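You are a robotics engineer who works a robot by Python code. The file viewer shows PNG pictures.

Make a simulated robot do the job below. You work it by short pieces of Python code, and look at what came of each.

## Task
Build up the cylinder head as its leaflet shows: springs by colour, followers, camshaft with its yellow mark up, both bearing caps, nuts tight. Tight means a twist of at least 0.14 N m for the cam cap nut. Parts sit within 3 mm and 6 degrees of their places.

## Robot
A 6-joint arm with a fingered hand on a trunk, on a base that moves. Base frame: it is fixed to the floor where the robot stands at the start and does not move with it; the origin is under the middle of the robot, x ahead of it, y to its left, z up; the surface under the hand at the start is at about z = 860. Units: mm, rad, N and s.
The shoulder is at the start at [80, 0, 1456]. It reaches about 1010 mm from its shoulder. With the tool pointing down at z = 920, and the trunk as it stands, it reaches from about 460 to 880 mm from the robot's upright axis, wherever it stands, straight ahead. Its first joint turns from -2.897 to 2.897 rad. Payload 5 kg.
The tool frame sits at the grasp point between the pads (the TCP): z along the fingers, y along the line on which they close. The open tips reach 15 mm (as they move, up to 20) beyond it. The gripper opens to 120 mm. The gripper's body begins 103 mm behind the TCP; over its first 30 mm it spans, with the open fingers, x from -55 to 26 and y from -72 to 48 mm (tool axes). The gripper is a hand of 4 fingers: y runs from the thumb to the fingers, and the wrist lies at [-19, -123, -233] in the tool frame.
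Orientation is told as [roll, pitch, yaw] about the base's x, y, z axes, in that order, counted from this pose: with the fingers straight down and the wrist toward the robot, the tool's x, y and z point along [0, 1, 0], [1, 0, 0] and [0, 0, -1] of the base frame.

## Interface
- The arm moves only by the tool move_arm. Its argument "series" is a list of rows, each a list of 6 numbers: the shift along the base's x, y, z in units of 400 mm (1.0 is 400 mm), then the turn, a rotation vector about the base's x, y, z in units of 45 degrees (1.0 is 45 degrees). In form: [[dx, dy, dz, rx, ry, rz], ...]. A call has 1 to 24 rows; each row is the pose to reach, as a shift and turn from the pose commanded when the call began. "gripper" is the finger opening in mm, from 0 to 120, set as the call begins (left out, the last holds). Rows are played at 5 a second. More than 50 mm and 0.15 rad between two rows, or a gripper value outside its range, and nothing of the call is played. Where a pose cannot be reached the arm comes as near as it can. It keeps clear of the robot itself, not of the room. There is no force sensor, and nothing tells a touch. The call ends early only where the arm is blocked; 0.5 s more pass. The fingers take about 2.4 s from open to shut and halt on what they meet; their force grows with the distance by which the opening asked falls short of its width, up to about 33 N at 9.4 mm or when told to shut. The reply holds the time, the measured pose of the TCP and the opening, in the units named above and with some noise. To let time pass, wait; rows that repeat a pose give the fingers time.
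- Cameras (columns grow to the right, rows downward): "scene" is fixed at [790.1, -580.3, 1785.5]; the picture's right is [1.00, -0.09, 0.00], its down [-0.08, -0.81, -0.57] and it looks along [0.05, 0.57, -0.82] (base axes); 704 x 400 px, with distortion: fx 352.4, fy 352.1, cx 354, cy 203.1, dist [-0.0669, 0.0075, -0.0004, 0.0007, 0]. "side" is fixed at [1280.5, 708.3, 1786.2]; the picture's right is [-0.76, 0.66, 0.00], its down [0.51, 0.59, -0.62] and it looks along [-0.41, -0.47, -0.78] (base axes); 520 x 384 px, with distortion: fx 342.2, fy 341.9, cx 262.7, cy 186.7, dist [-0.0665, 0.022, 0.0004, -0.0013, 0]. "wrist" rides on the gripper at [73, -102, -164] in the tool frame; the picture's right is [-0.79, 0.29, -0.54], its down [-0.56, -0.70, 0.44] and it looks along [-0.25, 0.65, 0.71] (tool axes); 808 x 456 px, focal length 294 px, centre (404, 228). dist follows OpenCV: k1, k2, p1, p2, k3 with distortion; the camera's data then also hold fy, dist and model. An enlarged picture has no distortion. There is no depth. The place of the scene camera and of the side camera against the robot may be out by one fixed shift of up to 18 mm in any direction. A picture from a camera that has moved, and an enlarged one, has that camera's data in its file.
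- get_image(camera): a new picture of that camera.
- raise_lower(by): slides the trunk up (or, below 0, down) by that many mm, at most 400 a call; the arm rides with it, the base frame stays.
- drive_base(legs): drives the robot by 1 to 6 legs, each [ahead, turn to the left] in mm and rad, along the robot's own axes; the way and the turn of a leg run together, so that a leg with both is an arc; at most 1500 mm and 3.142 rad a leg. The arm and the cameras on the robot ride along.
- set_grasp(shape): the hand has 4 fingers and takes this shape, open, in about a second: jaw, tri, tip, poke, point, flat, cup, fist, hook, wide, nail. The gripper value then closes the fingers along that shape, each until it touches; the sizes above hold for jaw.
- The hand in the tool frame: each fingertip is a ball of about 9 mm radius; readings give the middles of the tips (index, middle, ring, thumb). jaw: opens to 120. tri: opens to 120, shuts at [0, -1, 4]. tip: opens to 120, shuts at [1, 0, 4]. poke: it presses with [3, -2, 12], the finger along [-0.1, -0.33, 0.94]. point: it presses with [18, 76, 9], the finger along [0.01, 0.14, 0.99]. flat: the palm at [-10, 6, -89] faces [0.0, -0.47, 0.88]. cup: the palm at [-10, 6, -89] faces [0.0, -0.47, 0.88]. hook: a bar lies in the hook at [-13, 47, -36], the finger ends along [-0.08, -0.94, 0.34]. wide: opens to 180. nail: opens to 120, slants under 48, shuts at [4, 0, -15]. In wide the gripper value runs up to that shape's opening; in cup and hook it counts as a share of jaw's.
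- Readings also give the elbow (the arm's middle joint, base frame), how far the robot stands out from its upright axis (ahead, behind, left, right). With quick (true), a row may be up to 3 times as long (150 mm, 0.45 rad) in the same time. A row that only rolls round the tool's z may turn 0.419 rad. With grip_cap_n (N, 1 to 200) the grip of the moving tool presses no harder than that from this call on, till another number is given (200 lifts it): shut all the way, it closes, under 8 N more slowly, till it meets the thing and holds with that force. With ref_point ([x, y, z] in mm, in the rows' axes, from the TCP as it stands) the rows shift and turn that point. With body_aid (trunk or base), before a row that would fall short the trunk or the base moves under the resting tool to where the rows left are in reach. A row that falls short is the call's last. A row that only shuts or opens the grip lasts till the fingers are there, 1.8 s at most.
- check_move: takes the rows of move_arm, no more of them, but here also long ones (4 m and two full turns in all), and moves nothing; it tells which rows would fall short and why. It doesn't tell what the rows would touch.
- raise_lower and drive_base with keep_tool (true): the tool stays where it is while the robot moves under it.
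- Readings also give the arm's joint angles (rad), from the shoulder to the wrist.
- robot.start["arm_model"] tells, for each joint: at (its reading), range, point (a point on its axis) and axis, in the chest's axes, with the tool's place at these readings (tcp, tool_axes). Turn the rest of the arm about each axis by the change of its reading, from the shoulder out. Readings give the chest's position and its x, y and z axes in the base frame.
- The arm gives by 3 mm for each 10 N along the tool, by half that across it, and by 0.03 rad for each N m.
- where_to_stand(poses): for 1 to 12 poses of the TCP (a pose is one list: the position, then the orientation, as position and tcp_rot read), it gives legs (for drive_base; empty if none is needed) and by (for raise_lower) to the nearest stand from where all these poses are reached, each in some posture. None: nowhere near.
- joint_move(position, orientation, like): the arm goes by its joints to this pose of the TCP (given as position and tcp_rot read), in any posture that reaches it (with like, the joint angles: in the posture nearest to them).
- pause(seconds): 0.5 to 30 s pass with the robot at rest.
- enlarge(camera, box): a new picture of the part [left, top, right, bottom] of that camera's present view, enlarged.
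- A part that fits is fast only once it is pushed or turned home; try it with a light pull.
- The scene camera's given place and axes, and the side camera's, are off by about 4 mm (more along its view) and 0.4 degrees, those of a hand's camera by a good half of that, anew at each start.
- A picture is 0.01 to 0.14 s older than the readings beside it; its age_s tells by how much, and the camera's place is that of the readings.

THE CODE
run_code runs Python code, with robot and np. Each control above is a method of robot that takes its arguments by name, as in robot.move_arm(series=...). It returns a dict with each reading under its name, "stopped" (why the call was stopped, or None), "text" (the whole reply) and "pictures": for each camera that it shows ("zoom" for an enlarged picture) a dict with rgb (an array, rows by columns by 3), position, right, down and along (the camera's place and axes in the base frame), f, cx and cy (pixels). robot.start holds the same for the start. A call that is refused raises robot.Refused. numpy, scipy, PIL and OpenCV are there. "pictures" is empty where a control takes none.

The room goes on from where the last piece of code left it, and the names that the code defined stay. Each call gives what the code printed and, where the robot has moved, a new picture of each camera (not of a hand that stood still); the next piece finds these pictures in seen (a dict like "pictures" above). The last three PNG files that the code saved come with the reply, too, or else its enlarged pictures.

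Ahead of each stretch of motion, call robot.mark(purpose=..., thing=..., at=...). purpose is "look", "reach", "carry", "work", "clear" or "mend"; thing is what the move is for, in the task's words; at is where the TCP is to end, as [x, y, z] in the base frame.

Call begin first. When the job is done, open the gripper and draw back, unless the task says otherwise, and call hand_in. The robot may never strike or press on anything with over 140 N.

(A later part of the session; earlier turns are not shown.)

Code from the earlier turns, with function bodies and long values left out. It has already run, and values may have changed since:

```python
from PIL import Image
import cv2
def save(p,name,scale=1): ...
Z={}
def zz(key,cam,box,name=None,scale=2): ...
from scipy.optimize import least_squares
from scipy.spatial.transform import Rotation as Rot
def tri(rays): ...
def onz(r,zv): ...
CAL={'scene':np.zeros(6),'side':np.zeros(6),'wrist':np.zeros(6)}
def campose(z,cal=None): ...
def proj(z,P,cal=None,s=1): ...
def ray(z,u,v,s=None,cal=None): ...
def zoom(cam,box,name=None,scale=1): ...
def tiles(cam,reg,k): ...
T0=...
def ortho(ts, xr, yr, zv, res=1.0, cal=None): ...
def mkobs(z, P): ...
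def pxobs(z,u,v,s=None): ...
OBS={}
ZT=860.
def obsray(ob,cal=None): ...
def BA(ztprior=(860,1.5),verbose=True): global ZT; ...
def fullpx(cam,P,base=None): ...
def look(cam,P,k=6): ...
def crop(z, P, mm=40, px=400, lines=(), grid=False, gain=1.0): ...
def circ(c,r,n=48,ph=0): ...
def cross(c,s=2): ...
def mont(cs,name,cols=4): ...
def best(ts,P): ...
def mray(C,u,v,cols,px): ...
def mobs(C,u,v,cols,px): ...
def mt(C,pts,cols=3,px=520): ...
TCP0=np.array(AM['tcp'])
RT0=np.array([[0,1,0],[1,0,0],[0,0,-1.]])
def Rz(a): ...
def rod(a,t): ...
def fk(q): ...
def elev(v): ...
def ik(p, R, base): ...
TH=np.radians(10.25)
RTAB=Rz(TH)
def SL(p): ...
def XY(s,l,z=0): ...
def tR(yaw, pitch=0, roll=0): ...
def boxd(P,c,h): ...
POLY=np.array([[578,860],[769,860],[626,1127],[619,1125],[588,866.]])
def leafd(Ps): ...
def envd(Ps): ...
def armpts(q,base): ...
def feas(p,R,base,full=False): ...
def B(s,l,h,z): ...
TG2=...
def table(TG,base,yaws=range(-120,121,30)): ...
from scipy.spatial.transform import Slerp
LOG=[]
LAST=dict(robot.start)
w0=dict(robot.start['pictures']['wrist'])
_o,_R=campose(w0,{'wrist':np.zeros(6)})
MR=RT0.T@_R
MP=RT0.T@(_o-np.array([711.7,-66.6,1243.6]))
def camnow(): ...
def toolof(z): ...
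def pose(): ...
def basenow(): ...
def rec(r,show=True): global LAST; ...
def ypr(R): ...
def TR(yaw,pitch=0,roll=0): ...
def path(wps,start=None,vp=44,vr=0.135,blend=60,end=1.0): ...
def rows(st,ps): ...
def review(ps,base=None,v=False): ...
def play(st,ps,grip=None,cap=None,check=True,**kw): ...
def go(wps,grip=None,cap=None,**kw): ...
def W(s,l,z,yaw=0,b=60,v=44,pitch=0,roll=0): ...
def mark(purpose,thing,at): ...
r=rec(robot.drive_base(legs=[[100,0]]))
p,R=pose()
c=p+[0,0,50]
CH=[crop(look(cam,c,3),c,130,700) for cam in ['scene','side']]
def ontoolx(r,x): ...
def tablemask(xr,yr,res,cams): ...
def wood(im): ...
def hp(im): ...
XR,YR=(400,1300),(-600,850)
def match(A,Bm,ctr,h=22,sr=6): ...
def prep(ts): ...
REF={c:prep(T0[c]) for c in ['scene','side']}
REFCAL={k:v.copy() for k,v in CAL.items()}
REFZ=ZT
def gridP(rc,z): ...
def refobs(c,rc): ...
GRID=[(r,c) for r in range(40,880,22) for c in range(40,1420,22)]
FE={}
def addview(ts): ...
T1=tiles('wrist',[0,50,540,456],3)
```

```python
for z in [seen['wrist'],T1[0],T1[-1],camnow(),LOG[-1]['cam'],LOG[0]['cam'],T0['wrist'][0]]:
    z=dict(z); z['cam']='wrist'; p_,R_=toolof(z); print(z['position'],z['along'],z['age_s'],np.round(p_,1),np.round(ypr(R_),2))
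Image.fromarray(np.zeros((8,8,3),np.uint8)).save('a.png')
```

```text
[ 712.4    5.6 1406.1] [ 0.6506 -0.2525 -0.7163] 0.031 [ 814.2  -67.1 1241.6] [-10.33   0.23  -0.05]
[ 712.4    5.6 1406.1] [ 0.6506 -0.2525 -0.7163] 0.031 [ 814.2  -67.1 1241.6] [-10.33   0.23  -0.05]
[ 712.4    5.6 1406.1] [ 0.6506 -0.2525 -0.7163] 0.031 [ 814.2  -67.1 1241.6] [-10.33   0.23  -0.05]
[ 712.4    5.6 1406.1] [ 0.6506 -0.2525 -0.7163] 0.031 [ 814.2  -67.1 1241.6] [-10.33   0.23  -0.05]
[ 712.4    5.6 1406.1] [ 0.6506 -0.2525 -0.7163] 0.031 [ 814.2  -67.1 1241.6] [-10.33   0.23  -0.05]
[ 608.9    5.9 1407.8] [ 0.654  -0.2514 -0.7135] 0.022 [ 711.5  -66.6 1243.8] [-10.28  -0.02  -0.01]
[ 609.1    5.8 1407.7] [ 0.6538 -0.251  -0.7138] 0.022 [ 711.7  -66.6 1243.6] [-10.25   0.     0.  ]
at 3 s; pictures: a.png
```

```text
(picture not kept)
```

```python
STAND={0:np.zeros(3),1:np.array([2.,0,0])}; CUR=1; SC=np.array([900.,0,0])
def campose(z,cal=None):
    cal=CAL if cal is None else cal
    if '_R' not in z:
        R=np.column_stack([z['right'],z['down'],z['along']]); U,_,Vt=np.linalg.svd(R); z['_R']=U@Vt
    R=z['_R']; c=cal[z['cam']]; dR=Rot.from_rotvec(c[3:]).as_matrix()
    if z['cam']=='wrist':
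        if 'stand' not in z: z['stand']=CUR
        st=cal.get('stand',STAND)[z['stand']]; Q=Rz(st[2])
        return Q@(np.array(z['position'])+R@c[:3]-SC)+SC+[st[0],st[1],0], Q@R@dR
    return np.array(z['position'])+c[:3], dR@R
for z in T0['wrist']+[Z['wr_head'],w0]: z['stand']=0
for z in T1: z['stand']=1
def BA(ztprior=(860,1.5),verbose=True):
    global ZT
    names=list(OBS); zs=[];zi={};I=[];J=[];D=[];S=[]
    for i,n in enumerate(names):
        for z,d in OBS[n]['obs']:
            key=(z['cam'],tuple(z['position']),tuple(z['right']))
            if key not in zi: zi[key]=len(zs); zs.append(z)
            I.append(i);J.append(zi[key]);D.append(d);S.append(OBS[n]['sig'])
    I=np.array(I);J=np.array(J);D=np.array(D);S=np.array(S)
    pl=np.array([OBS[n]['plane'] for n in names]); ns=len(STAND)-1
    wv=[j for j,z in enumerate(zs) if z['cam']=='wrist']
    def solve(x):
        cal={'scene':x[0:6],'side':x[6:12],'wrist':x[12:18],'stand':{0:np.zeros(3),**{k+1:x[22+3*k:25+3*k] for k in range(ns)}}}; zt=x[21]
        cp=[campose(z,cal) for z in zs]; O=np.array([c[0] for c in cp]); O[wv]+=x[22+3*ns:].reshape(-1,3); O=O[J]; Rm=np.array([c[1] for c in cp])[J]
        d=np.einsum('nij,nj->ni',Rm,D); M=(np.eye(3)-d[:,:,None]*d[:,None,:])
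        A=np.zeros((len(names),3,3)); b=np.zeros((len(names),3))
        np.add.at(A,I,M); np.add.at(b,I,np.einsum('nij,nj->ni',M,O))
        A[pl,2,2]+=1e4; b[pl,2]+=1e4*zt
        P=np.linalg.solve(A,b[...,None])[...,0]
        return P,np.einsum('nij,nj->ni',M,P[I]-O)
    def res(x):
        P,e=solve(x); e=e/S[:,None]; n=np.linalg.norm(e,axis=1,keepdims=True); e=e/np.sqrt(np.maximum(1,n/2))
        sh=x[18:21]
        pr=[(x[0:3]-sh)/3,x[3:6]/0.005,(x[6:9]-sh)/3,x[9:12]/0.005,x[12:15]/1.6,x[15:18]/0.003,sh/10,[(x[21]-ztprior[0])/ztprior[1]],x[22:22+3*ns]/np.tile([4,4,.005],ns),x[22+3*ns:]/0.3]
        return np.concatenate([e.ravel()]+pr)
    x0=np.concatenate([CAL['scene'],CAL['side'],CAL['wrist'],(CAL['scene'][:3]+CAL['side'][:3])/2,[ZT]]+[STAND[k+1] for k in range(ns)]+[np.zeros(3*len(wv))])
    s=least_squares(res,x0,x_scale=np.array([1,1,1,.001,.001,.001]*3+[1,1,1,1]+[1,1,.001]*ns+[1]*3*len(wv))); x=s.x
    CAL['scene']=x[0:6];CAL['side']=x[6:12];CAL['wrist']=x[12:18];ZT=x[21]
    for k in range(ns): STAND[k+1]=x[22+3*k:25+3*k]
    P,e=solve(x); en=np.linalg.norm(e,axis=1); sd=np.sqrt(np.diag(np.linalg.inv(s.jac.T@s.jac)))
    if verbose:
        for j,c in enumerate(CAL): print(c,np.round(CAL[c][:3],2),np.round(np.degrees(CAL[c][3:]),3),'sd',np.round(sd[6*j:6*j+3],2),np.round(np.degrees(sd[6*j+3:6*j+6]),3))
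        print('zt %.2f +- %.2f rms %.2f n %d'%(ZT,sd[21],np.sqrt((en**2).mean()),len(en)),'stands',{k:np.round(v*[1,1,1000],2) for k,v in STAND.items()})
        print('view shifts',np.round(x[22+3*ns:].reshape(-1,3),1).tolist())
    return {n:P[i] for i,n in enumerate(names)},{n:en[I==i] for i,n in enumerate(names)}
PT2,ER=BA()
for n in ['blue1','v1','v4','An','Bf']: print(n,np.round(SL(PT2[n]),1))
def toolof(z):
    o,R=campose(z,{'wrist':np.zeros(6)}); Rt=R@MR.T; return o-Rt@MP,Rt
PO=np.array([0.6,0,4.])
def G(s,l,z,yaw=0,b=60,v=44,pitch=0,roll=0):   # waypoint for the pinch point
    R=TR(yaw,pitch,roll); return (XY(s,l,z)-R@PO,R,b,v)
def pinch():
    p,R=pose(); return SL(p+R@PO)
s_,l_,_=SL(PT2['blue1'])
st,ps=path([G(s_,l_,935,roll=-25)]); review(ps)
mark('reach','blue spring',XY(s_,l_,895))
r=play(st,ps,grip=48); print(r['fingertips'],pinch())
```

```text
scene [ -3.55  -1.76 -14.9 ] [-0.272 -0.184  0.151] sd [2.24 2.3  2.01] [0.018 0.049 0.106]
side [-2.49 -4.41 -8.92] [ 0.035  0.1   -0.003] sd [2.77 2.71 2.07] [0.028 0.025 0.107]
wrist [ 0.47 -0.48 -0.68] [ 0.03  -0.122  0.06 ] sd [1.51 1.53 1.45] [0.094 0.077 0.091]
zt 859.42 +- 1.28 rms 0.24 n 498 stands {0: array([0., 0., 0.]), 1: array([ 1.5 , -0.3 ,  0.95])}
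view shifts [[-0.0, 0.0, -0.4], [0.0, -0.0, 0.4]]
blue1 [ 784.7 -159.6  900.9]
v1 [ 938.1 -150.   980.3]
v4 [937.8 -19.8 980.4]
An [ 914.1 -189.5 1032.9]
Bf [ 962.   109.9 1033.2]
9 rows clear [206, 200, 189, 177, 149, 120, 97, 82, 77] max dq [0.04 0.09 0.   0.06 0.06 0.12 0.05]
t 4.7 SL [ 785.2 -159.3  939.8] rot [ -0.1   -0.06 -25.06] w 47.1 read-cam [-2.   0.3 -2.1] 
[[0.7, 32.1, 4.8], [-11.2, -4.1, -55.1], [-33.2, -9.9, -64.7], [0.9, -34.7, 3.3]] [ 785.12978773 -160.36468734  936.22536034]
at 5 s; pictures: scene, wrist, side
```

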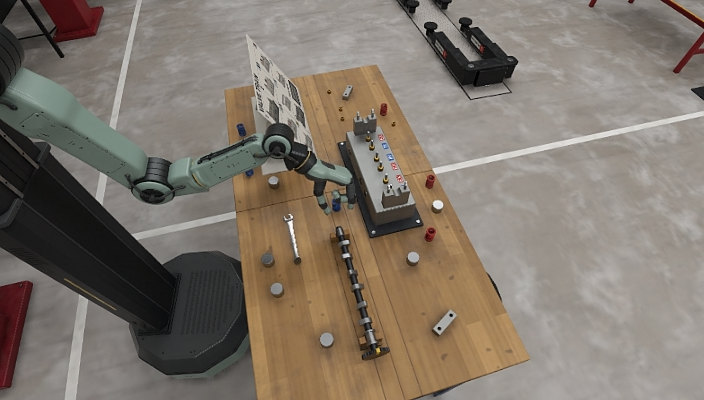

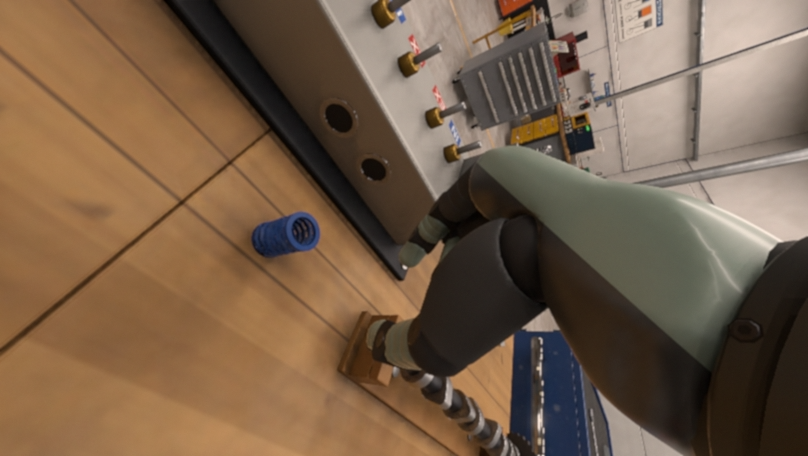

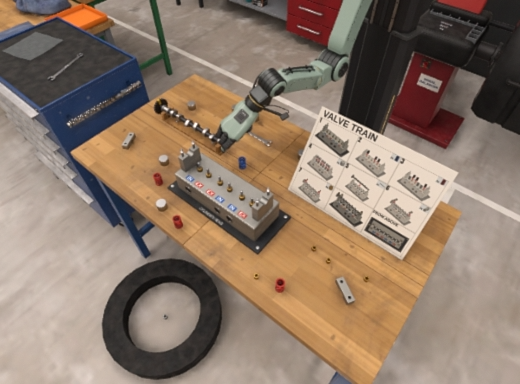

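```python
c=XY(785,-140,895)
CH=[crop(look(cam,c,4 if cam!='wrist' else 2),c,80,520,[circ(XY(784.7,-159.6,900),13),circ(XY(784.7,-159.6,860),13)]) for cam in ['scene','side','wrist']]
mont(CH,'a.png')
print(r['text'])
```

```text
time: 4.7
position: [799.0, -16.7, 937.7]
tcp_rot: [-0.437, 0.0, 0.176]
gripper_width: 47.1
shape: tip
fingertips: [[0.7, 32.1, 4.8], [-11.2, -4.1, -55.1], [-33.2, -9.9, -64.7], [0.9, -34.7, 3.3]]
joint angles: [-0.089, 0.284, 0.0, 1.642, -0.307, -1.225, -0.239]
elbow: [331.9, 13.0, 1075.2]
joints allow a turn about the tool's z of: [2.094, -2.094]
trunk travel left (down, up): [-735.0, 105.0]
robot x, y, heading: [99.6, -2.1, -0.002]
stands out: [754.0, 296.0, 338.0, 338.0]
chest position: [101.4, 0.3, 1456.2]
chest axes: [[1.0, -0.0013, -0.0002], [0.0013, 1.0, -0.0002], [0.0002, 0.0002, 1.0]]
at 5 s; pictures: a.png
```

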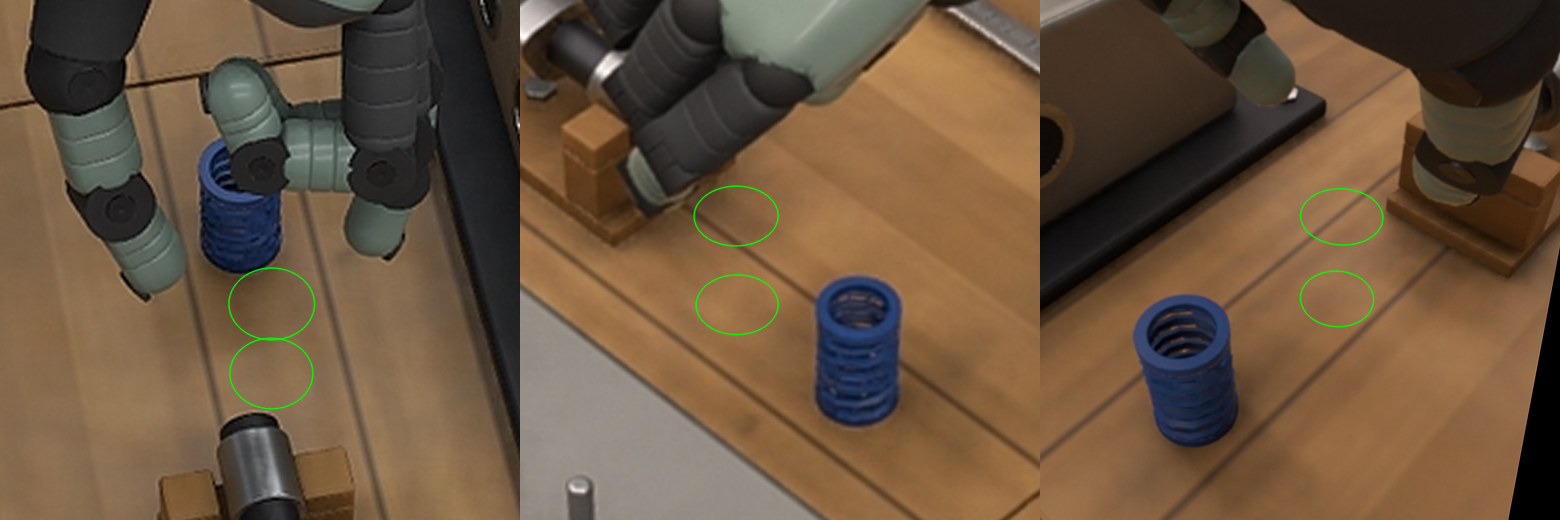

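```python
def dropview(ts):
    for o in OBS.values(): o['obs']=[ob for ob in o['obs'] if not (ob[0]['cam']=='wrist' and np.allclose(ob[0]['position'],ts[0]['position']))]
dropview(T1); STAND[1]=np.zeros(3)
OBS['blue1b']=dict(obs=[mobs(CH,858,307,3,520),mobs(CH,1182,333,3,520)],plane=False,sig=0.5)
T2=tiles('wrist',[0,0,480,456],2); addview(T2)
cs=[crop(look('wrist',PT2[n],4),PT2[n]-[0,0,12],25,400,[circ(PT2[n],3),circ(PT2[n]-[0,0,34.5],8.5)]) for n in ['v1','v2','v3']]
mont(cs,'b.png'); CW=cs
PT2,ER=BA(); print(SL(PT2['blue1b']),ER['blue1b'])
a=robot.start['pictures']['scene']['rgb'].astype(float); b=seen['scene']['rgb'].astype(float)
a2=robot.start['pictures']['side']['rgb'].astype(float); b2=seen['side']['rgb'].astype(float)
Image.fromarray(np.hstack([np.clip(np.abs(a-b)*3,0,255)[:384],np.clip(np.abs(a2-b2)*3,0,255)]).astype(np.uint8)).save('a.png')
```

```text
matched 5 [-1.42 -0.78] [0.13 0.01]
scene [ -3.18  -3.1  -13.64] [-0.27  -0.193  0.152] sd [2.28 2.25 2.02] [0.018 0.049 0.106]
side [-1.33 -3.7  -7.7 ] [0.028 0.099 0.001] sd [2.79 2.74 2.08] [0.029 0.025 0.107]
wrist [ 0.77 -0.18 -0.45] [ 0.059 -0.103  0.08 ] sd [1.46 1.52 1.46] [0.101 0.082 0.099]
zt 859.41 +- 1.26 rms 0.41 n 463 stands {0: array([0., 0., 0.]), 1: array([-1.82, -0.27,  0.09])}
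view shifts [[0.0, 0.0, -0.0], [-0.0, -0.0, 0.0]]
[787.39052125 -99.90573764 900.71221108] [5.14133555 5.14133555]
at 5 s; pictures: b.png, a.png
```

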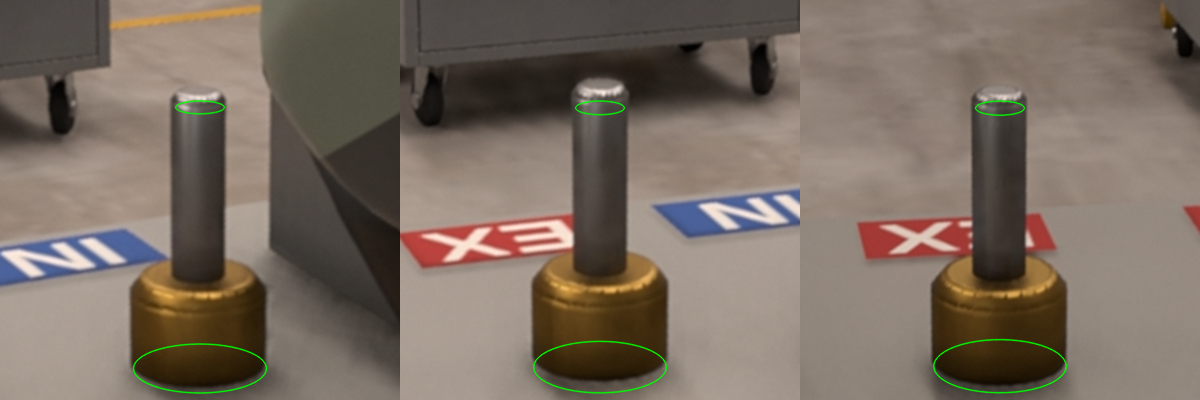

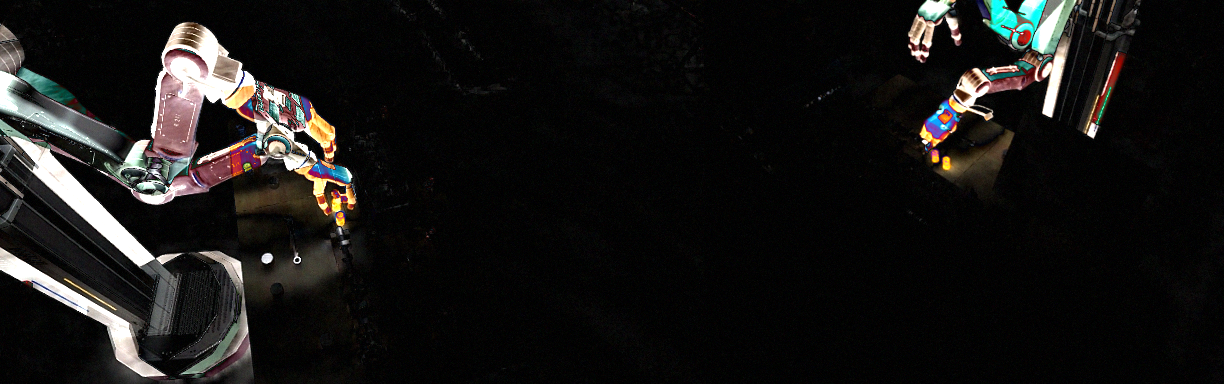

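```python
del OBS['blue1b']
c=XY(787,-100,885); t_=XY(787,-100,900)
CH=[crop(look(cam,c,6 if cam!='wrist' else 3),c,40,520,[circ(t_,13),circ(t_-[0,0,40],13)]) for cam in ['scene','side','wrist']]
mont(CH,'a.png'); print([c['z']['age_s'] for c in CH]); print(pinch())
```

```text
[0.113, 0.105, 0.016]
[ 781.86388787 -159.66384008  936.22536034]
at 5 s; pictures: a.png
```

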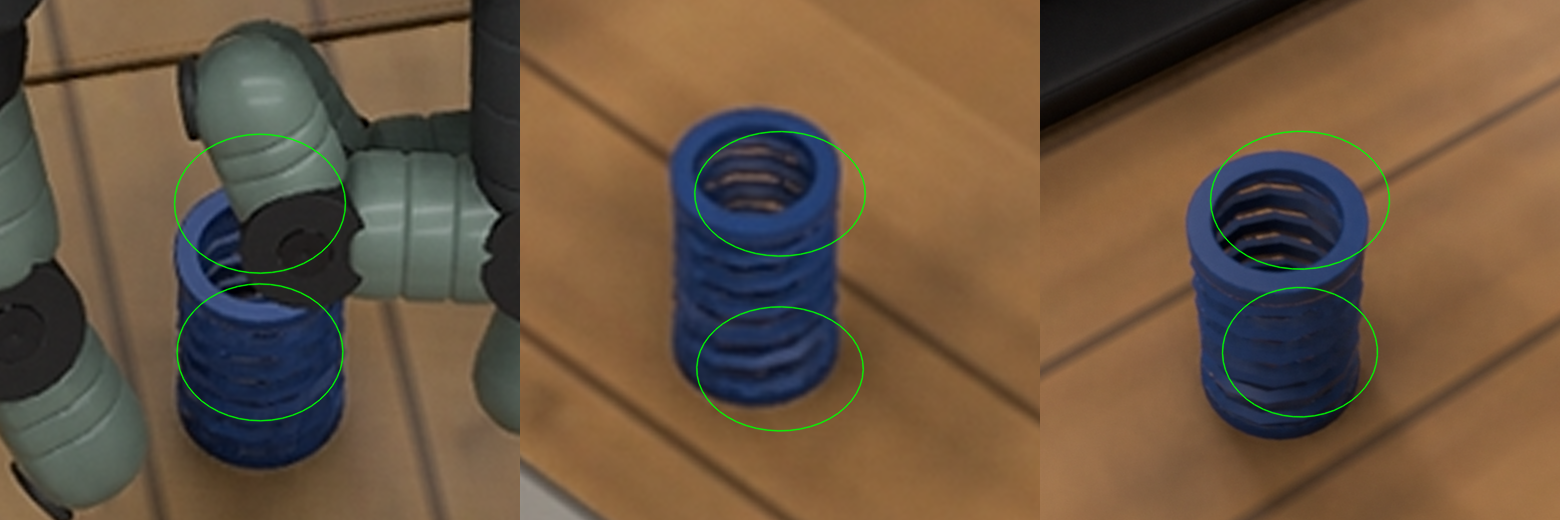

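```python
r=rec(robot.pause(seconds=1.0))
c=XY(787,-80,885); t_=XY(787,-80,900)
CH=[crop(look(cam,c,5 if cam!='wrist' else 2),c,60,520,[circ(t_,13),circ(t_-[0,0,40],13)]) for cam in ['scene','side','wrist']]
mont(CH,'a.png'); print([c['z']['age_s'] for c in CH]); print(pinch())
```

```text
t 5.9 SL [ 781.9 -158.5  940. ] rot [ -0.14  -0.1  -24.99] w 47.5 read-cam [ 1.3  0.  -1.8] 
[0.112, 0.104, 0.015]
[ 781.86797469 -159.60415933  936.16197967]
at 6 s; pictures: scene, wrist, side, a.png
```

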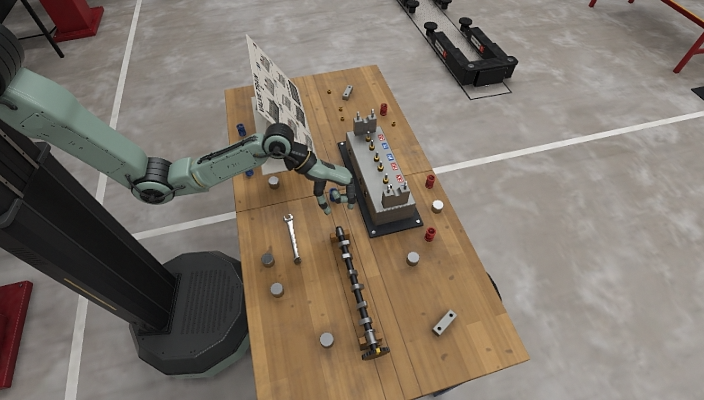

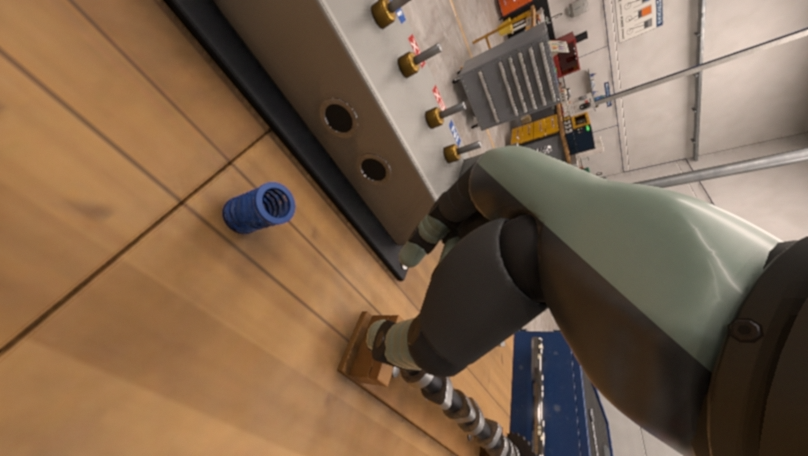

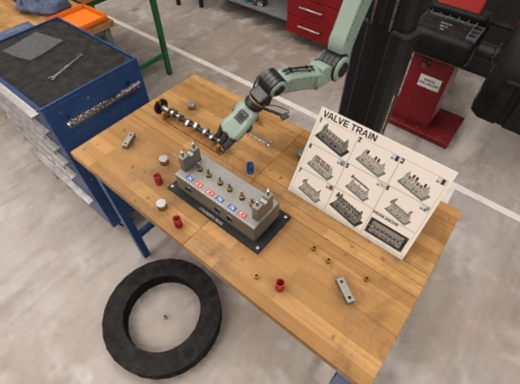

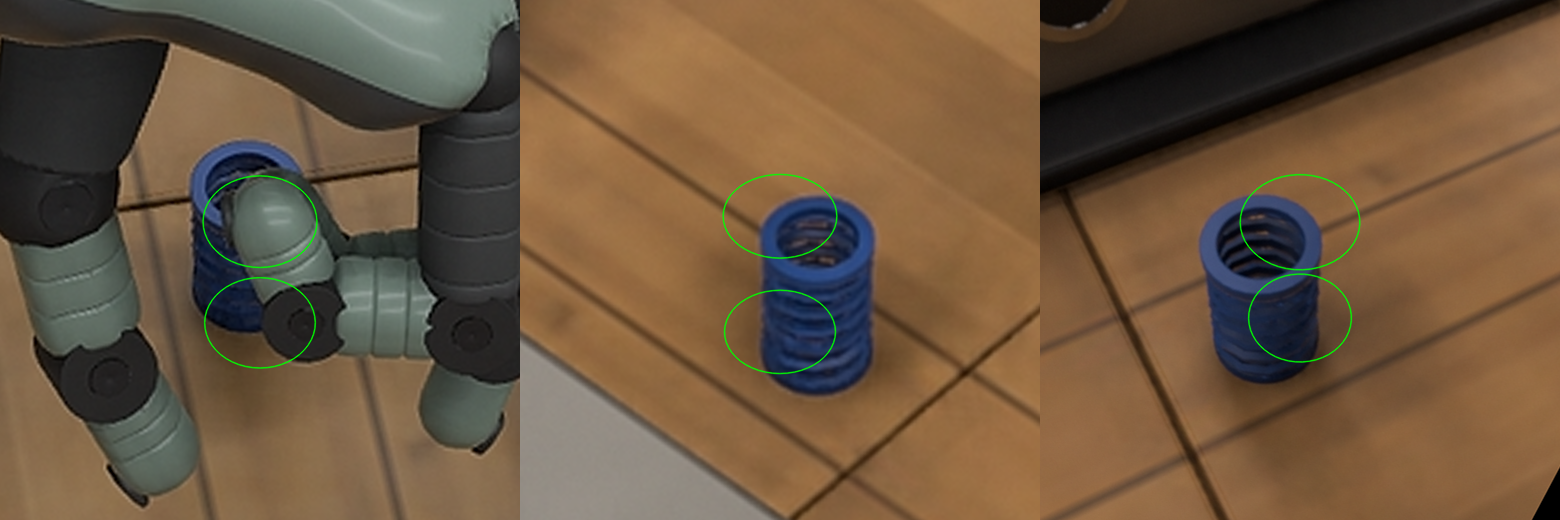

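```python
from scipy.ndimage import map_coordinates
def cylpts(o,c,ax,parts):
    # parts: ('c',r,h,which) circle at height h; which: 'all','near','far' ; ('s',r,h0,h1) silhouettes
    ax=ax/np.linalg.norm(ax); v=o-c; a=v-ax*(v@ax); D=np.linalg.norm(a); a/=D; b=np.cross(ax,a); Ps=[];Ts=[]
    for p in parts:
        if p[0]=='c':
            t={'all':np.linspace(0,2*np.pi,40,endpoint=False),'near':np.linspace(-1.3,1.3,18),'far':np.pi+np.linspace(-1.3,1.3,18)}[p[3]]
            Ps.append(c+ax*p[2]+p[1]*(np.cos(t)[:,None]*a+np.sin(t)[:,None]*b)); Ts.append(-np.sin(t)[:,None]*a+np.cos(t)[:,None]*b)
        else:
            h=np.linspace(p[2],p[3],14); k=p[1]/D
            for sg in(1,-1):
                Ps.append(c+h[:,None]*ax+p[1]*(k*a+sg*np.sqrt(1-k*k)*b)); Ts.append(np.tile(ax,(14,1)))
    return np.vstack(Ps),np.vstack(Ts)
MOD=dict(spring=[('c',13,0,'all'),('c',9.5,0,'all'),('s',13,-2,-38),('c',13,-40,'near')],
         fol=[('c',16.5,-0.8,'far'),('s',16.5,-2,-24),('c',16.5,-26,'near')],
         stem=[('c',2.9,-0.2,'far'),('s',3.5,-2,-16),('s',8.5,-27,-34),('c',8.5,-35,'near')],
         stud=[('c',3.3,-0.3,'far'),('s',4,-2,-27),('c',4,-30,'near')])
def edgefit(zs,fn,x0,srs=(2.5,1.5,0.8,0.6),prior=None,thr=6):
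    x=np.array(x0,float); x00=x.copy()
    for z in zs:
        if '_g' not in z: z['_g']=cv2.GaussianBlur(np.asarray(z['rgb']).astype(np.float32),(0,0),0.8)
    for sr in srs:
        data=[]
        for z in zs:
            o,_=campose(z); P,T=fn(x,o); uv=proj(z,P); t=proj(z,P+T*.1)-uv; t/=np.linalg.norm(t,axis=1,keepdims=True)+1e-9; n=np.stack([-t[:,1],t[:,0]],1)
            ppm=z['f']/((P.mean(0)-o)@campose(z)[1][:,2]); k=np.linspace(-1,1,41)*max(sr*ppm,1.5); dk=0.7
            def samp(kk):
                q=uv[:,None,:]+kk[None,:,None]*n[:,None,:]-.5
                return np.stack([map_coordinates(z['_g'][...,c],[q[...,1],q[...,0]],order=1,mode='nearest') for c in range(3)],-1)
            g=np.linalg.norm(samp(k+dk)-samp(k-dk),axis=-1); gw=g*np.exp(-.5*(k/k[-1])**2); i=gw.argmax(1); gm=g[np.arange(len(g)),i]
            ok=(i>0)&(i<40)&(gm>thr); data.append((z,o,uv+k[i][:,None]*n,n,ok,ppm))
        def res(x):
            out=[]
            for z,o,e,n,ok,ppm in data: out.append((((proj(z,fn(x,o)[0])-e)*n).sum(1)/max(0.15*ppm,0.4))[ok])
            if prior is not None: out.append((x-x00)/np.array(prior))
            return np.concatenate(out)
        s=least_squares(res,x,loss='cauchy',f_scale=1.5 if sr<1 else 4); x=s.x
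    return x,float(np.median(np.abs(s.fun))),len(s.fun)
UP=np.array([0,0,1.])
def outline(z,c,kind,ax=UP):
    P,T=cylpts(campose(z)[0],np.asarray(c,float),ax,MOD[kind]); return [np.array([p-t*.25,p+t*.25]) for p,t in zip(P,T)]
def fit2d(z,c,kind):
    o,_=campose(z); a=(c-o)/np.linalg.norm(c-o); r=np.cross(a,UP); r/=np.linalg.norm(r); d=np.cross(a,r)
    x,e,n=edgefit([z],lambda x,o:cylpts(o,c+x[0]*r+x[1]*d,UP,MOD[kind]),[0,0]); return c+x[0]*r+x[1]*d,e
cs=[]
for n in ['v1','v2','v3','v4','v5','v6','An','Af','Bn','Bf']:
    kind='stem' if n[0]=='v' else 'stud'; c=PT2[n]+[0,0,1]; ob=[]
    zs=[best(T0[cam],c-[0,0,15]) for cam in ['scene','side','wrist']]
    if n in('v1',): zs=zs[1:]
    if n=='v6': zs=[zs[0],zs[2]]
    if n in('v1','v2','v3','v4'): zs.append(look('wrist',c-[0,0,15],4))
    for z in zs:
        p,e=fit2d(z,c,kind); ob.append(mkobs(z,p)); cs.append(crop(z,p-[0,0,15],24,200,outline(z,p,kind)))
    OBS[n]=dict(obs=ob,plane=False,sig=0.2)
mont(cs,'a.png',8)
zs=[look('side',XY(785,-69,880)),look('wrist',XY(785,-69,880),3)]
ob=[]
for z in zs:
    p,e=fit2d(z,XY(785,-69,900),'spring'); ob.append(mkobs(z,p))
OBS['blue1b']=dict(obs=ob,plane=False,sig=0.2)
PT2,ER=BA()
for n in ['v1','v2','v3','v4','v5','v6','An','Af','Bn','Bf','blue1b']: print(n,np.round(SL(PT2[n]),2),np.round(ER[n],2))
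mont([crop(z,PT2['blue1b']-[0,0,20],35,500,outline(z,PT2['blue1b'],'spring')) for z in zs],'b.png')
```

```text
scene [ -3.29  -1.34 -14.32] [-0.271 -0.205  0.165] sd [2.11 1.11 1.75] [0.018 0.035 0.104]
side [-2.09 -3.68 -8.32] [0.033 0.105 0.014] sd [2.37 2.66 1.82] [0.027 0.02  0.105]
wrist [-0.14 -0.5  -0.36] [ 0.084 -0.101  0.071] sd [1.17 1.48 1.45] [0.081 0.065 0.085]
zt 859.99 +- 1.14 rms 0.21 n 465 stands {0: array([0., 0., 0.]), 1: array([-1.04,  0.2 ,  1.07])}
view shifts [[0.0, 0.0, 0.0], [0.0, 0.0, -0.0], [-0.0, -0.0, -0.0]]
v1 [ 938.66 -149.68  980.06] [0.04 0.04 0.03]
v2 [ 938.75 -109.61  979.88] [0.05 0.14 0.04 0.17]
v3 [938.54 -59.67 980.06] [0.09 0.11 0.05 0.08]
v4 [938.65 -19.58 980.18] [0.12 0.09 0.14 0.06]
v5 [938.8   30.62 979.98] [0.18 0.06 0.17]
v6 [938.47  70.42 980.23] [0.04 0.04]
An [ 914.67 -189.73 1034.65] [0.03 0.03 0.02]
Af [ 962.68 -189.66 1034.62] [0.03 0.02 0.03]
Bn [ 914.53  110.49 1034.51] [0.03 0.05 0.06]
Bf [ 962.52  110.52 1034.49] [0.11 0.04 0.12]
blue1b [786.05 -68.65 900.05] [0.01 0.01]
at 6 s; pictures: a.png, b.png
```

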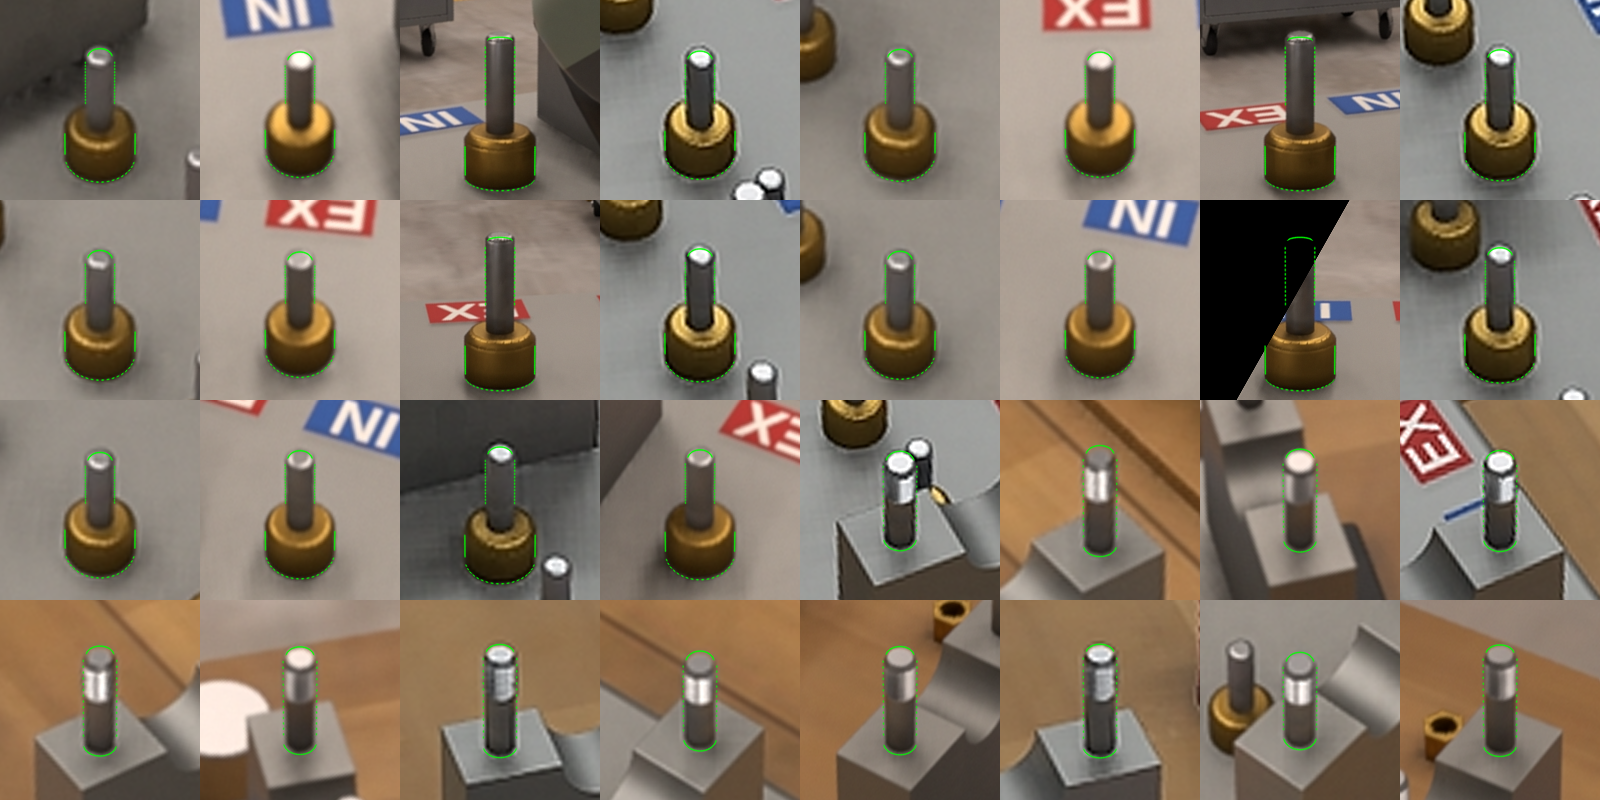

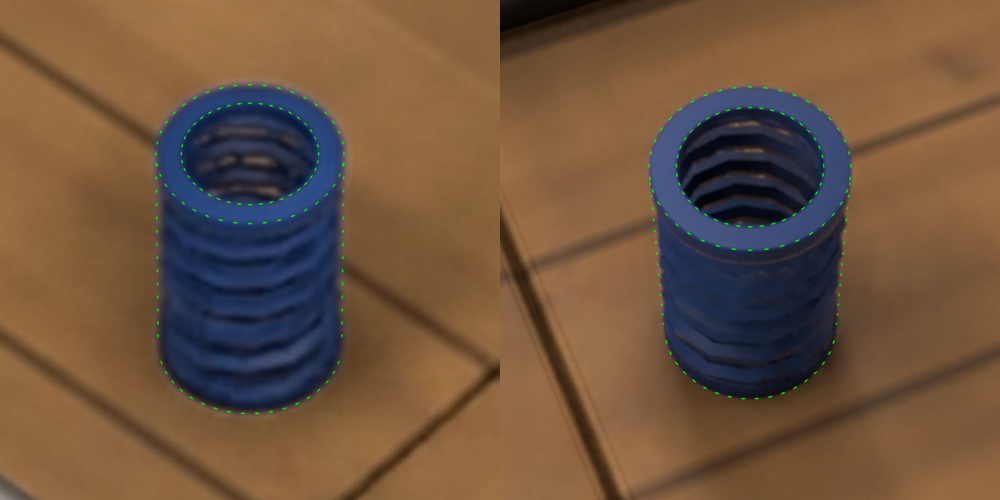

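```python
for L_ in LOG:
    r_=L_['r']; z=dict(L_['cam']); z['stand']=0; z.pop('_R',None); p_,R_=toolof(z)
    Rf,tf=fk(np.array(r_['joint angles']))[6]; A=np.array(r_['chest axes']).T
    print(np.round(p_,1),r_['position'],np.round(A@(Rf@TCP0+tf)+r_['chest position'],1))
def ball(z,c,r=9):
    o,_=campose(z); a=(c-o)/np.linalg.norm(c-o); u=np.cross(a,UP); u/=np.linalg.norm(u); v=np.cross(a,u); t=np.linspace(0,2*np.pi,49)
    return c+r*(np.cos(t)[:,None]*u+np.sin(t)[:,None]*v)
def tips():
    p,R=pose(); f=np.array(LAST['fingertips']); return [p+R@f[0],p+R@f[3]]
cs=[]
for tp in tips():
    for cam in ['scene','side','wrist']:
        z=look(cam,tp,6 if cam!='wrist' else 4); cs.append(crop(z,tp,22,440,[ball(z,tp)],gain=1.3))
mont(cs,'a.png',3)
```

```text
[ 711.5  -66.6 1243.8] [712.3, -67.2, 1244.4] [ 711.5  -66.  1243.1]
[ 814.2  -67.1 1241.6] [814.1, -67.1, 1242.9] [ 814.6  -68.  1241.2]
[799.5 -16.6 939.8] [799.0, -16.7, 937.7] [798.1 -16.  939.1]
[799.4 -16.5 940. ] [798.9, -16.8, 938.2] [798.1 -15.2 939.9]
at 6 s; pictures: a.png
```

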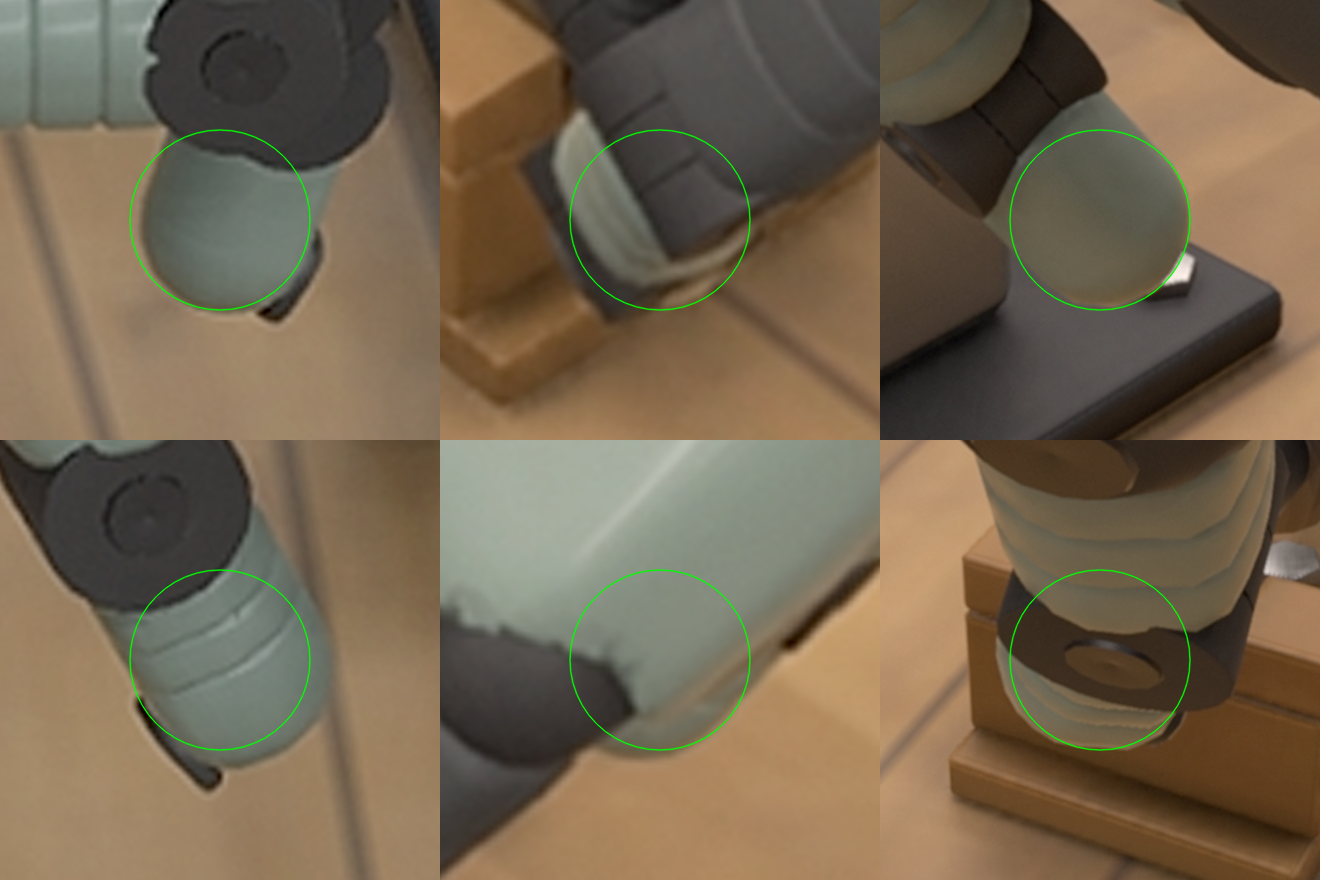

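```python
PO=np.array([0.7,-0.6,4.])
s_,l_,_=SL(PT2['blue1b'])
st,ps=path([G(s_,l_,930,roll=-25,b=25),G(s_,l_,891,roll=-25,v=20)]); review(ps)
mark('reach','blue spring',XY(s_,l_,895))
r=play(st,ps); print(r['fingertips'],pinch())
def fit3(kind,c,cams=('scene','side','wrist'),tilt=False,name='a.png',srs=(2.5,1.5,0.8,0.6),prior=None,mid=None,extra=()):
    c=np.asarray(c,float); mid=c-[0,0,{'spring':20,'fol':13,'nut':6}.get(kind,15)] if mid is None else mid
    zs=[look(cam,mid,6 if cam!='wrist' else 4) for cam in cams]
    ax=lambda x: np.array([x[3],x[4],1.])@RTAB.T/np.sqrt(1+x[3]**2+x[4]**2)
    pr=[5,5,5]+([.1,.1] if tilt else [1e-5,1e-5]) if prior is None else prior
    x,e,n=edgefit(zs,lambda x,o:cylpts(o,x[:3],ax(x),MOD[kind]),list(c)+[0,0],srs=srs,prior=pr)
    print(kind,'top',np.round(SL(x[:3]),2),'tilt deg',np.round(np.degrees(x[3:]),2),'res %.2f n %d'%(e,n))
    if name: mont([crop(z,mid,36,500,outline(z,x[:3],kind,ax(x))+list(extra),gain=1.2) for z in zs],name)
    return x[:3],ax(x)
fit3('spring',PT2['blue1b']);
```

```text
6 rows clear [65, 38, 6, -9, -14, -14] max dq [0.07 0.01 0.   0.04 0.04 0.04 0.07]
t 7.7 SL [784.5 -67.3 894.2] rot [ -0.08  -0.07 -24.97] w 47.5 read-cam [ 1.3  0.4 -0. ] 
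[[0.7, 32.1, 4.8], [-11.2, -4.1, -55.1], [-33.2, -9.9, -64.7], [0.9, -34.7, 3.3]] [783.85695567 -68.40113722 890.3033629 ]
spring top [785.19 -69.15 899.68] tilt deg [-0. -0.] res 1.04 n 304
at 8 s; pictures: scene, wrist, side, a.png
```

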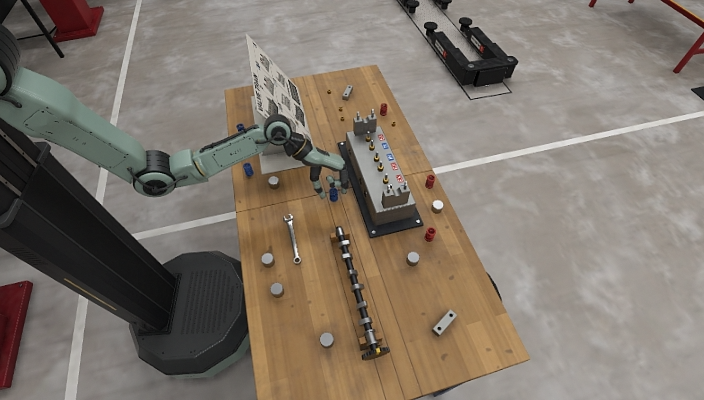

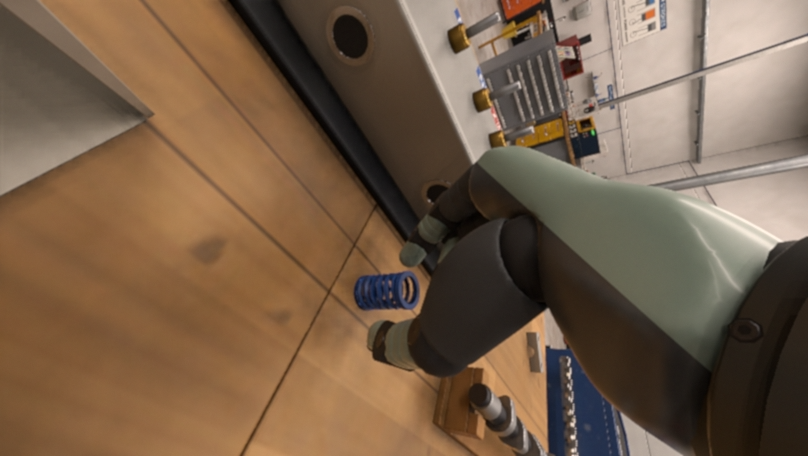

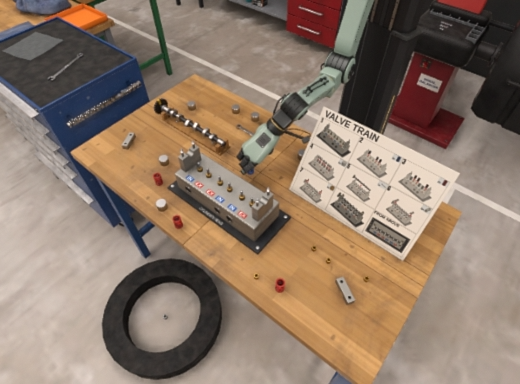

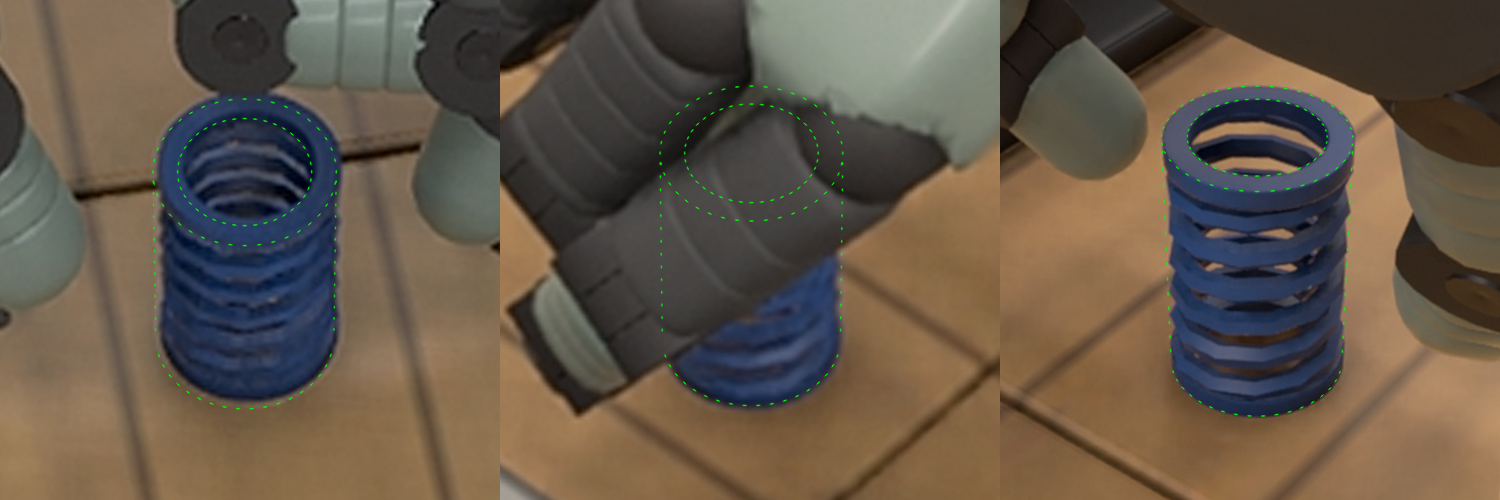

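```python
p,R=pose(); cc=p+R@np.array([73,-102,-164.]); print(SL(cc))
edge=np.array([XY(768,82,860),XY(624,82,1125)])
cs=[crop(look(cam,cc,4),cc,90,700,[edge]+cross(cc,4)) for cam in ['scene','side']]
mont(cs,'a.png')
z=zoom('side',[270,90,490,275]); a=z['rgb'].astype(float); b=Z['sd_leaf']['rgb'].astype(float)
Image.fromarray(np.clip(np.abs(a-b)*3,0,255).astype(np.uint8)).resize((1040,770)).save('b.png')
```

```text
[ 682.48500972   68.19097743 1011.95685766]
at 8 s; pictures: a.png, b.png
```

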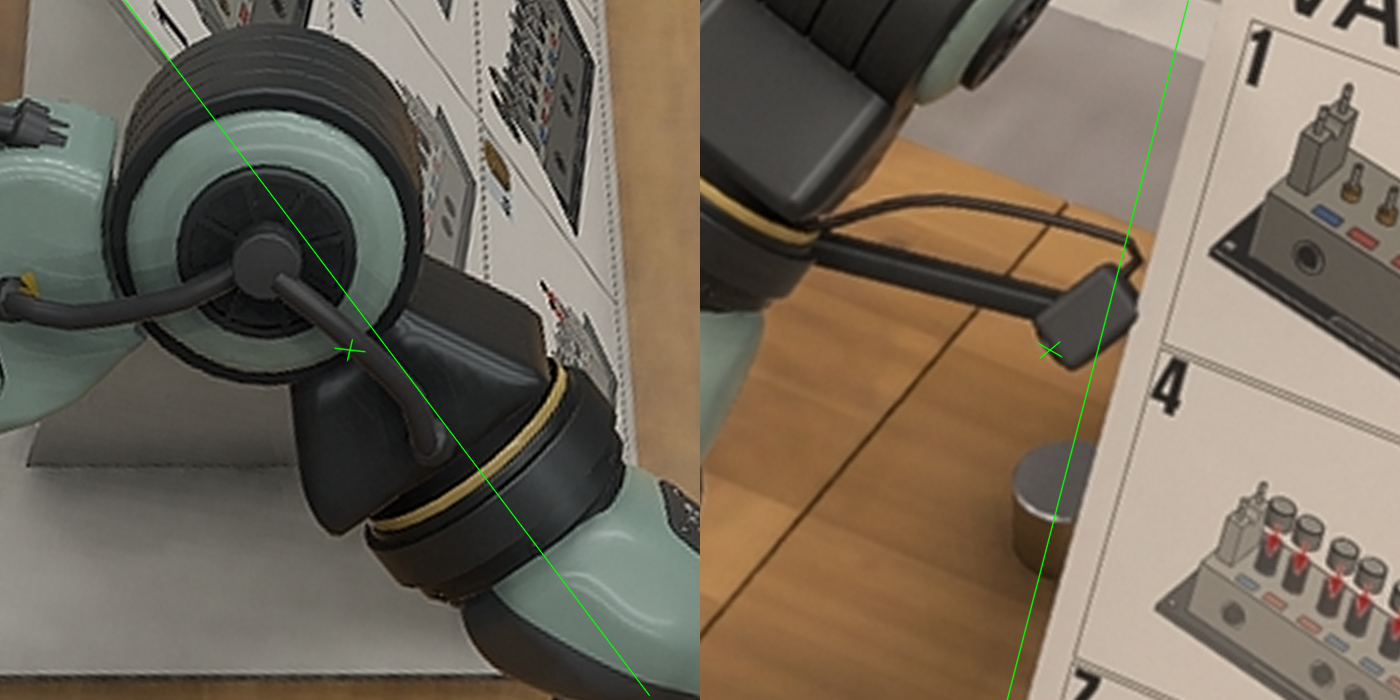

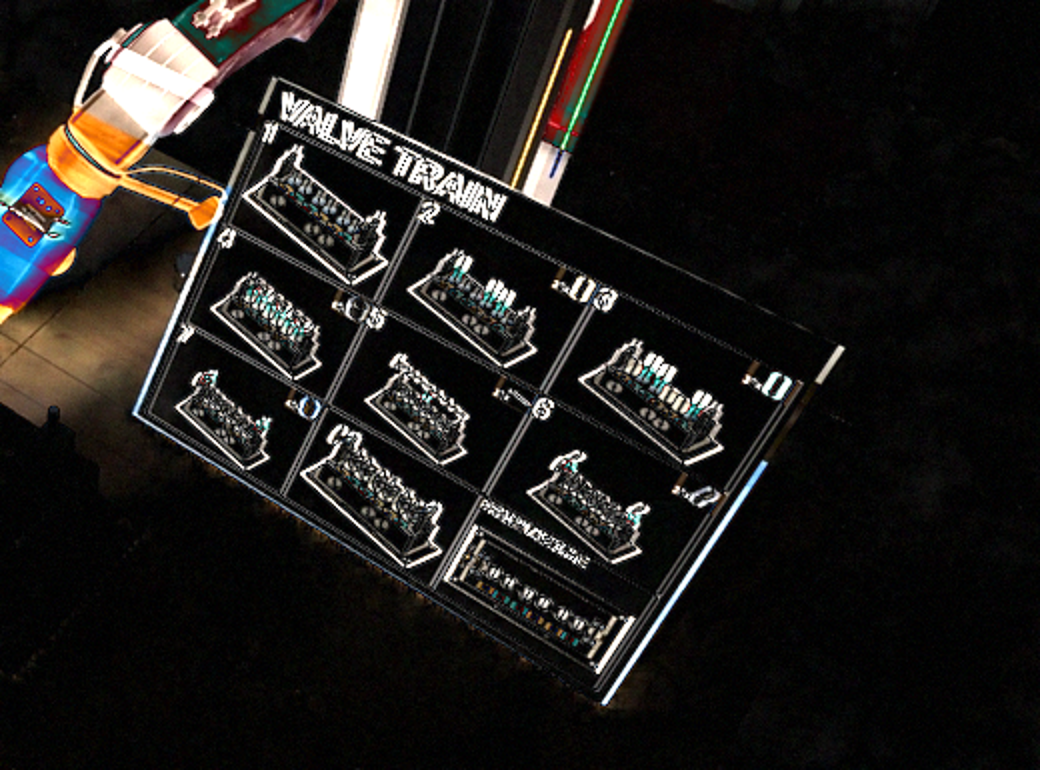

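```python
HS=np.array([[-19,-123,-233,48],[-19,-93,-193,45],[-19,-63,-153,40],[-15,-30,-120,42],[-15,5,-98,40],[-15,25,-80,32],[75.5,-108.5,-171,22],[45,-98,-168,18]],float)
def leafd(Ps):
    q=Ps[:,[0,2]]; dm=np.full(len(q),1e9); ins=np.ones(len(q),bool)
    for i in range(len(POLY)):
        a,b=POLY[i],POLY[(i+1)%len(POLY)]; t=np.clip((q-a)@(b-a)/((b-a)@(b-a)),0,1); dm=np.minimum(dm,np.linalg.norm(q-a-t[:,None]*(b-a),axis=1))
        ins&=((b-a)[0]*(q-a)[:,1]-(b-a)[1]*(q-a)[:,0])>=0
    dm[ins]=0
    return np.hypot(dm,np.maximum(np.abs(Ps[:,1]-299)-212,0))
def go(wps,grip=None,cap=None,minc=6,dry=False,**kw):
    st,ps=path(wps,**kw); c=review(ps)
    if dry: return
    if any(x is None or x<minc for x in c): raise RuntimeError('clearance')
    r=play(st,ps,grip,cap); print('pinch',np.round(pinch(),2)); return r
def shift(d,n=1,grip=None,cap=None,rot=0,hold=0):
    v=RTAB@np.array(d,float)/400; rws=[list(v*(i+1)/n)+[0,0,rot/45*(i+1)/n] for i in range(n)]; rws+=[rws[-1]]*hold
    a={}
    if grip is not None: a['gripper']=float(grip)
    if cap is not None: a['grip_cap_n']=float(cap)
    r=rec(robot.move_arm(series=[[float(x) for x in w] for w in rws],**a)); print('pinch',np.round(pinch(),2),r['fingertips'][0],r['fingertips'][3]); return r
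mark('reach','blue spring',XY(786,-69,895))
r=shift([1.5,-0.6,0],grip=0,cap=15,hold=4)
c,ax=fit3('spring',XY(785.5,-69,900),cams=('scene','wrist'),tilt=True)
```

```text
t 9.2 SL [785.6 -66.7 894.4] rot [ -0.11  -0.07 -25.04] w 19.3 read-cam [ 0.9 -0.6 -0.2] 
pinch [785.04 -67.72 890.47] [2.4, 16.2, 5.4] [-0.2, -25.0, 4.4]
spring top [783.43 -69.2  901.22] tilt deg [-0.05  0.08] res 0.51 n 194
at 9 s; pictures: scene, wrist, side, a.png
```

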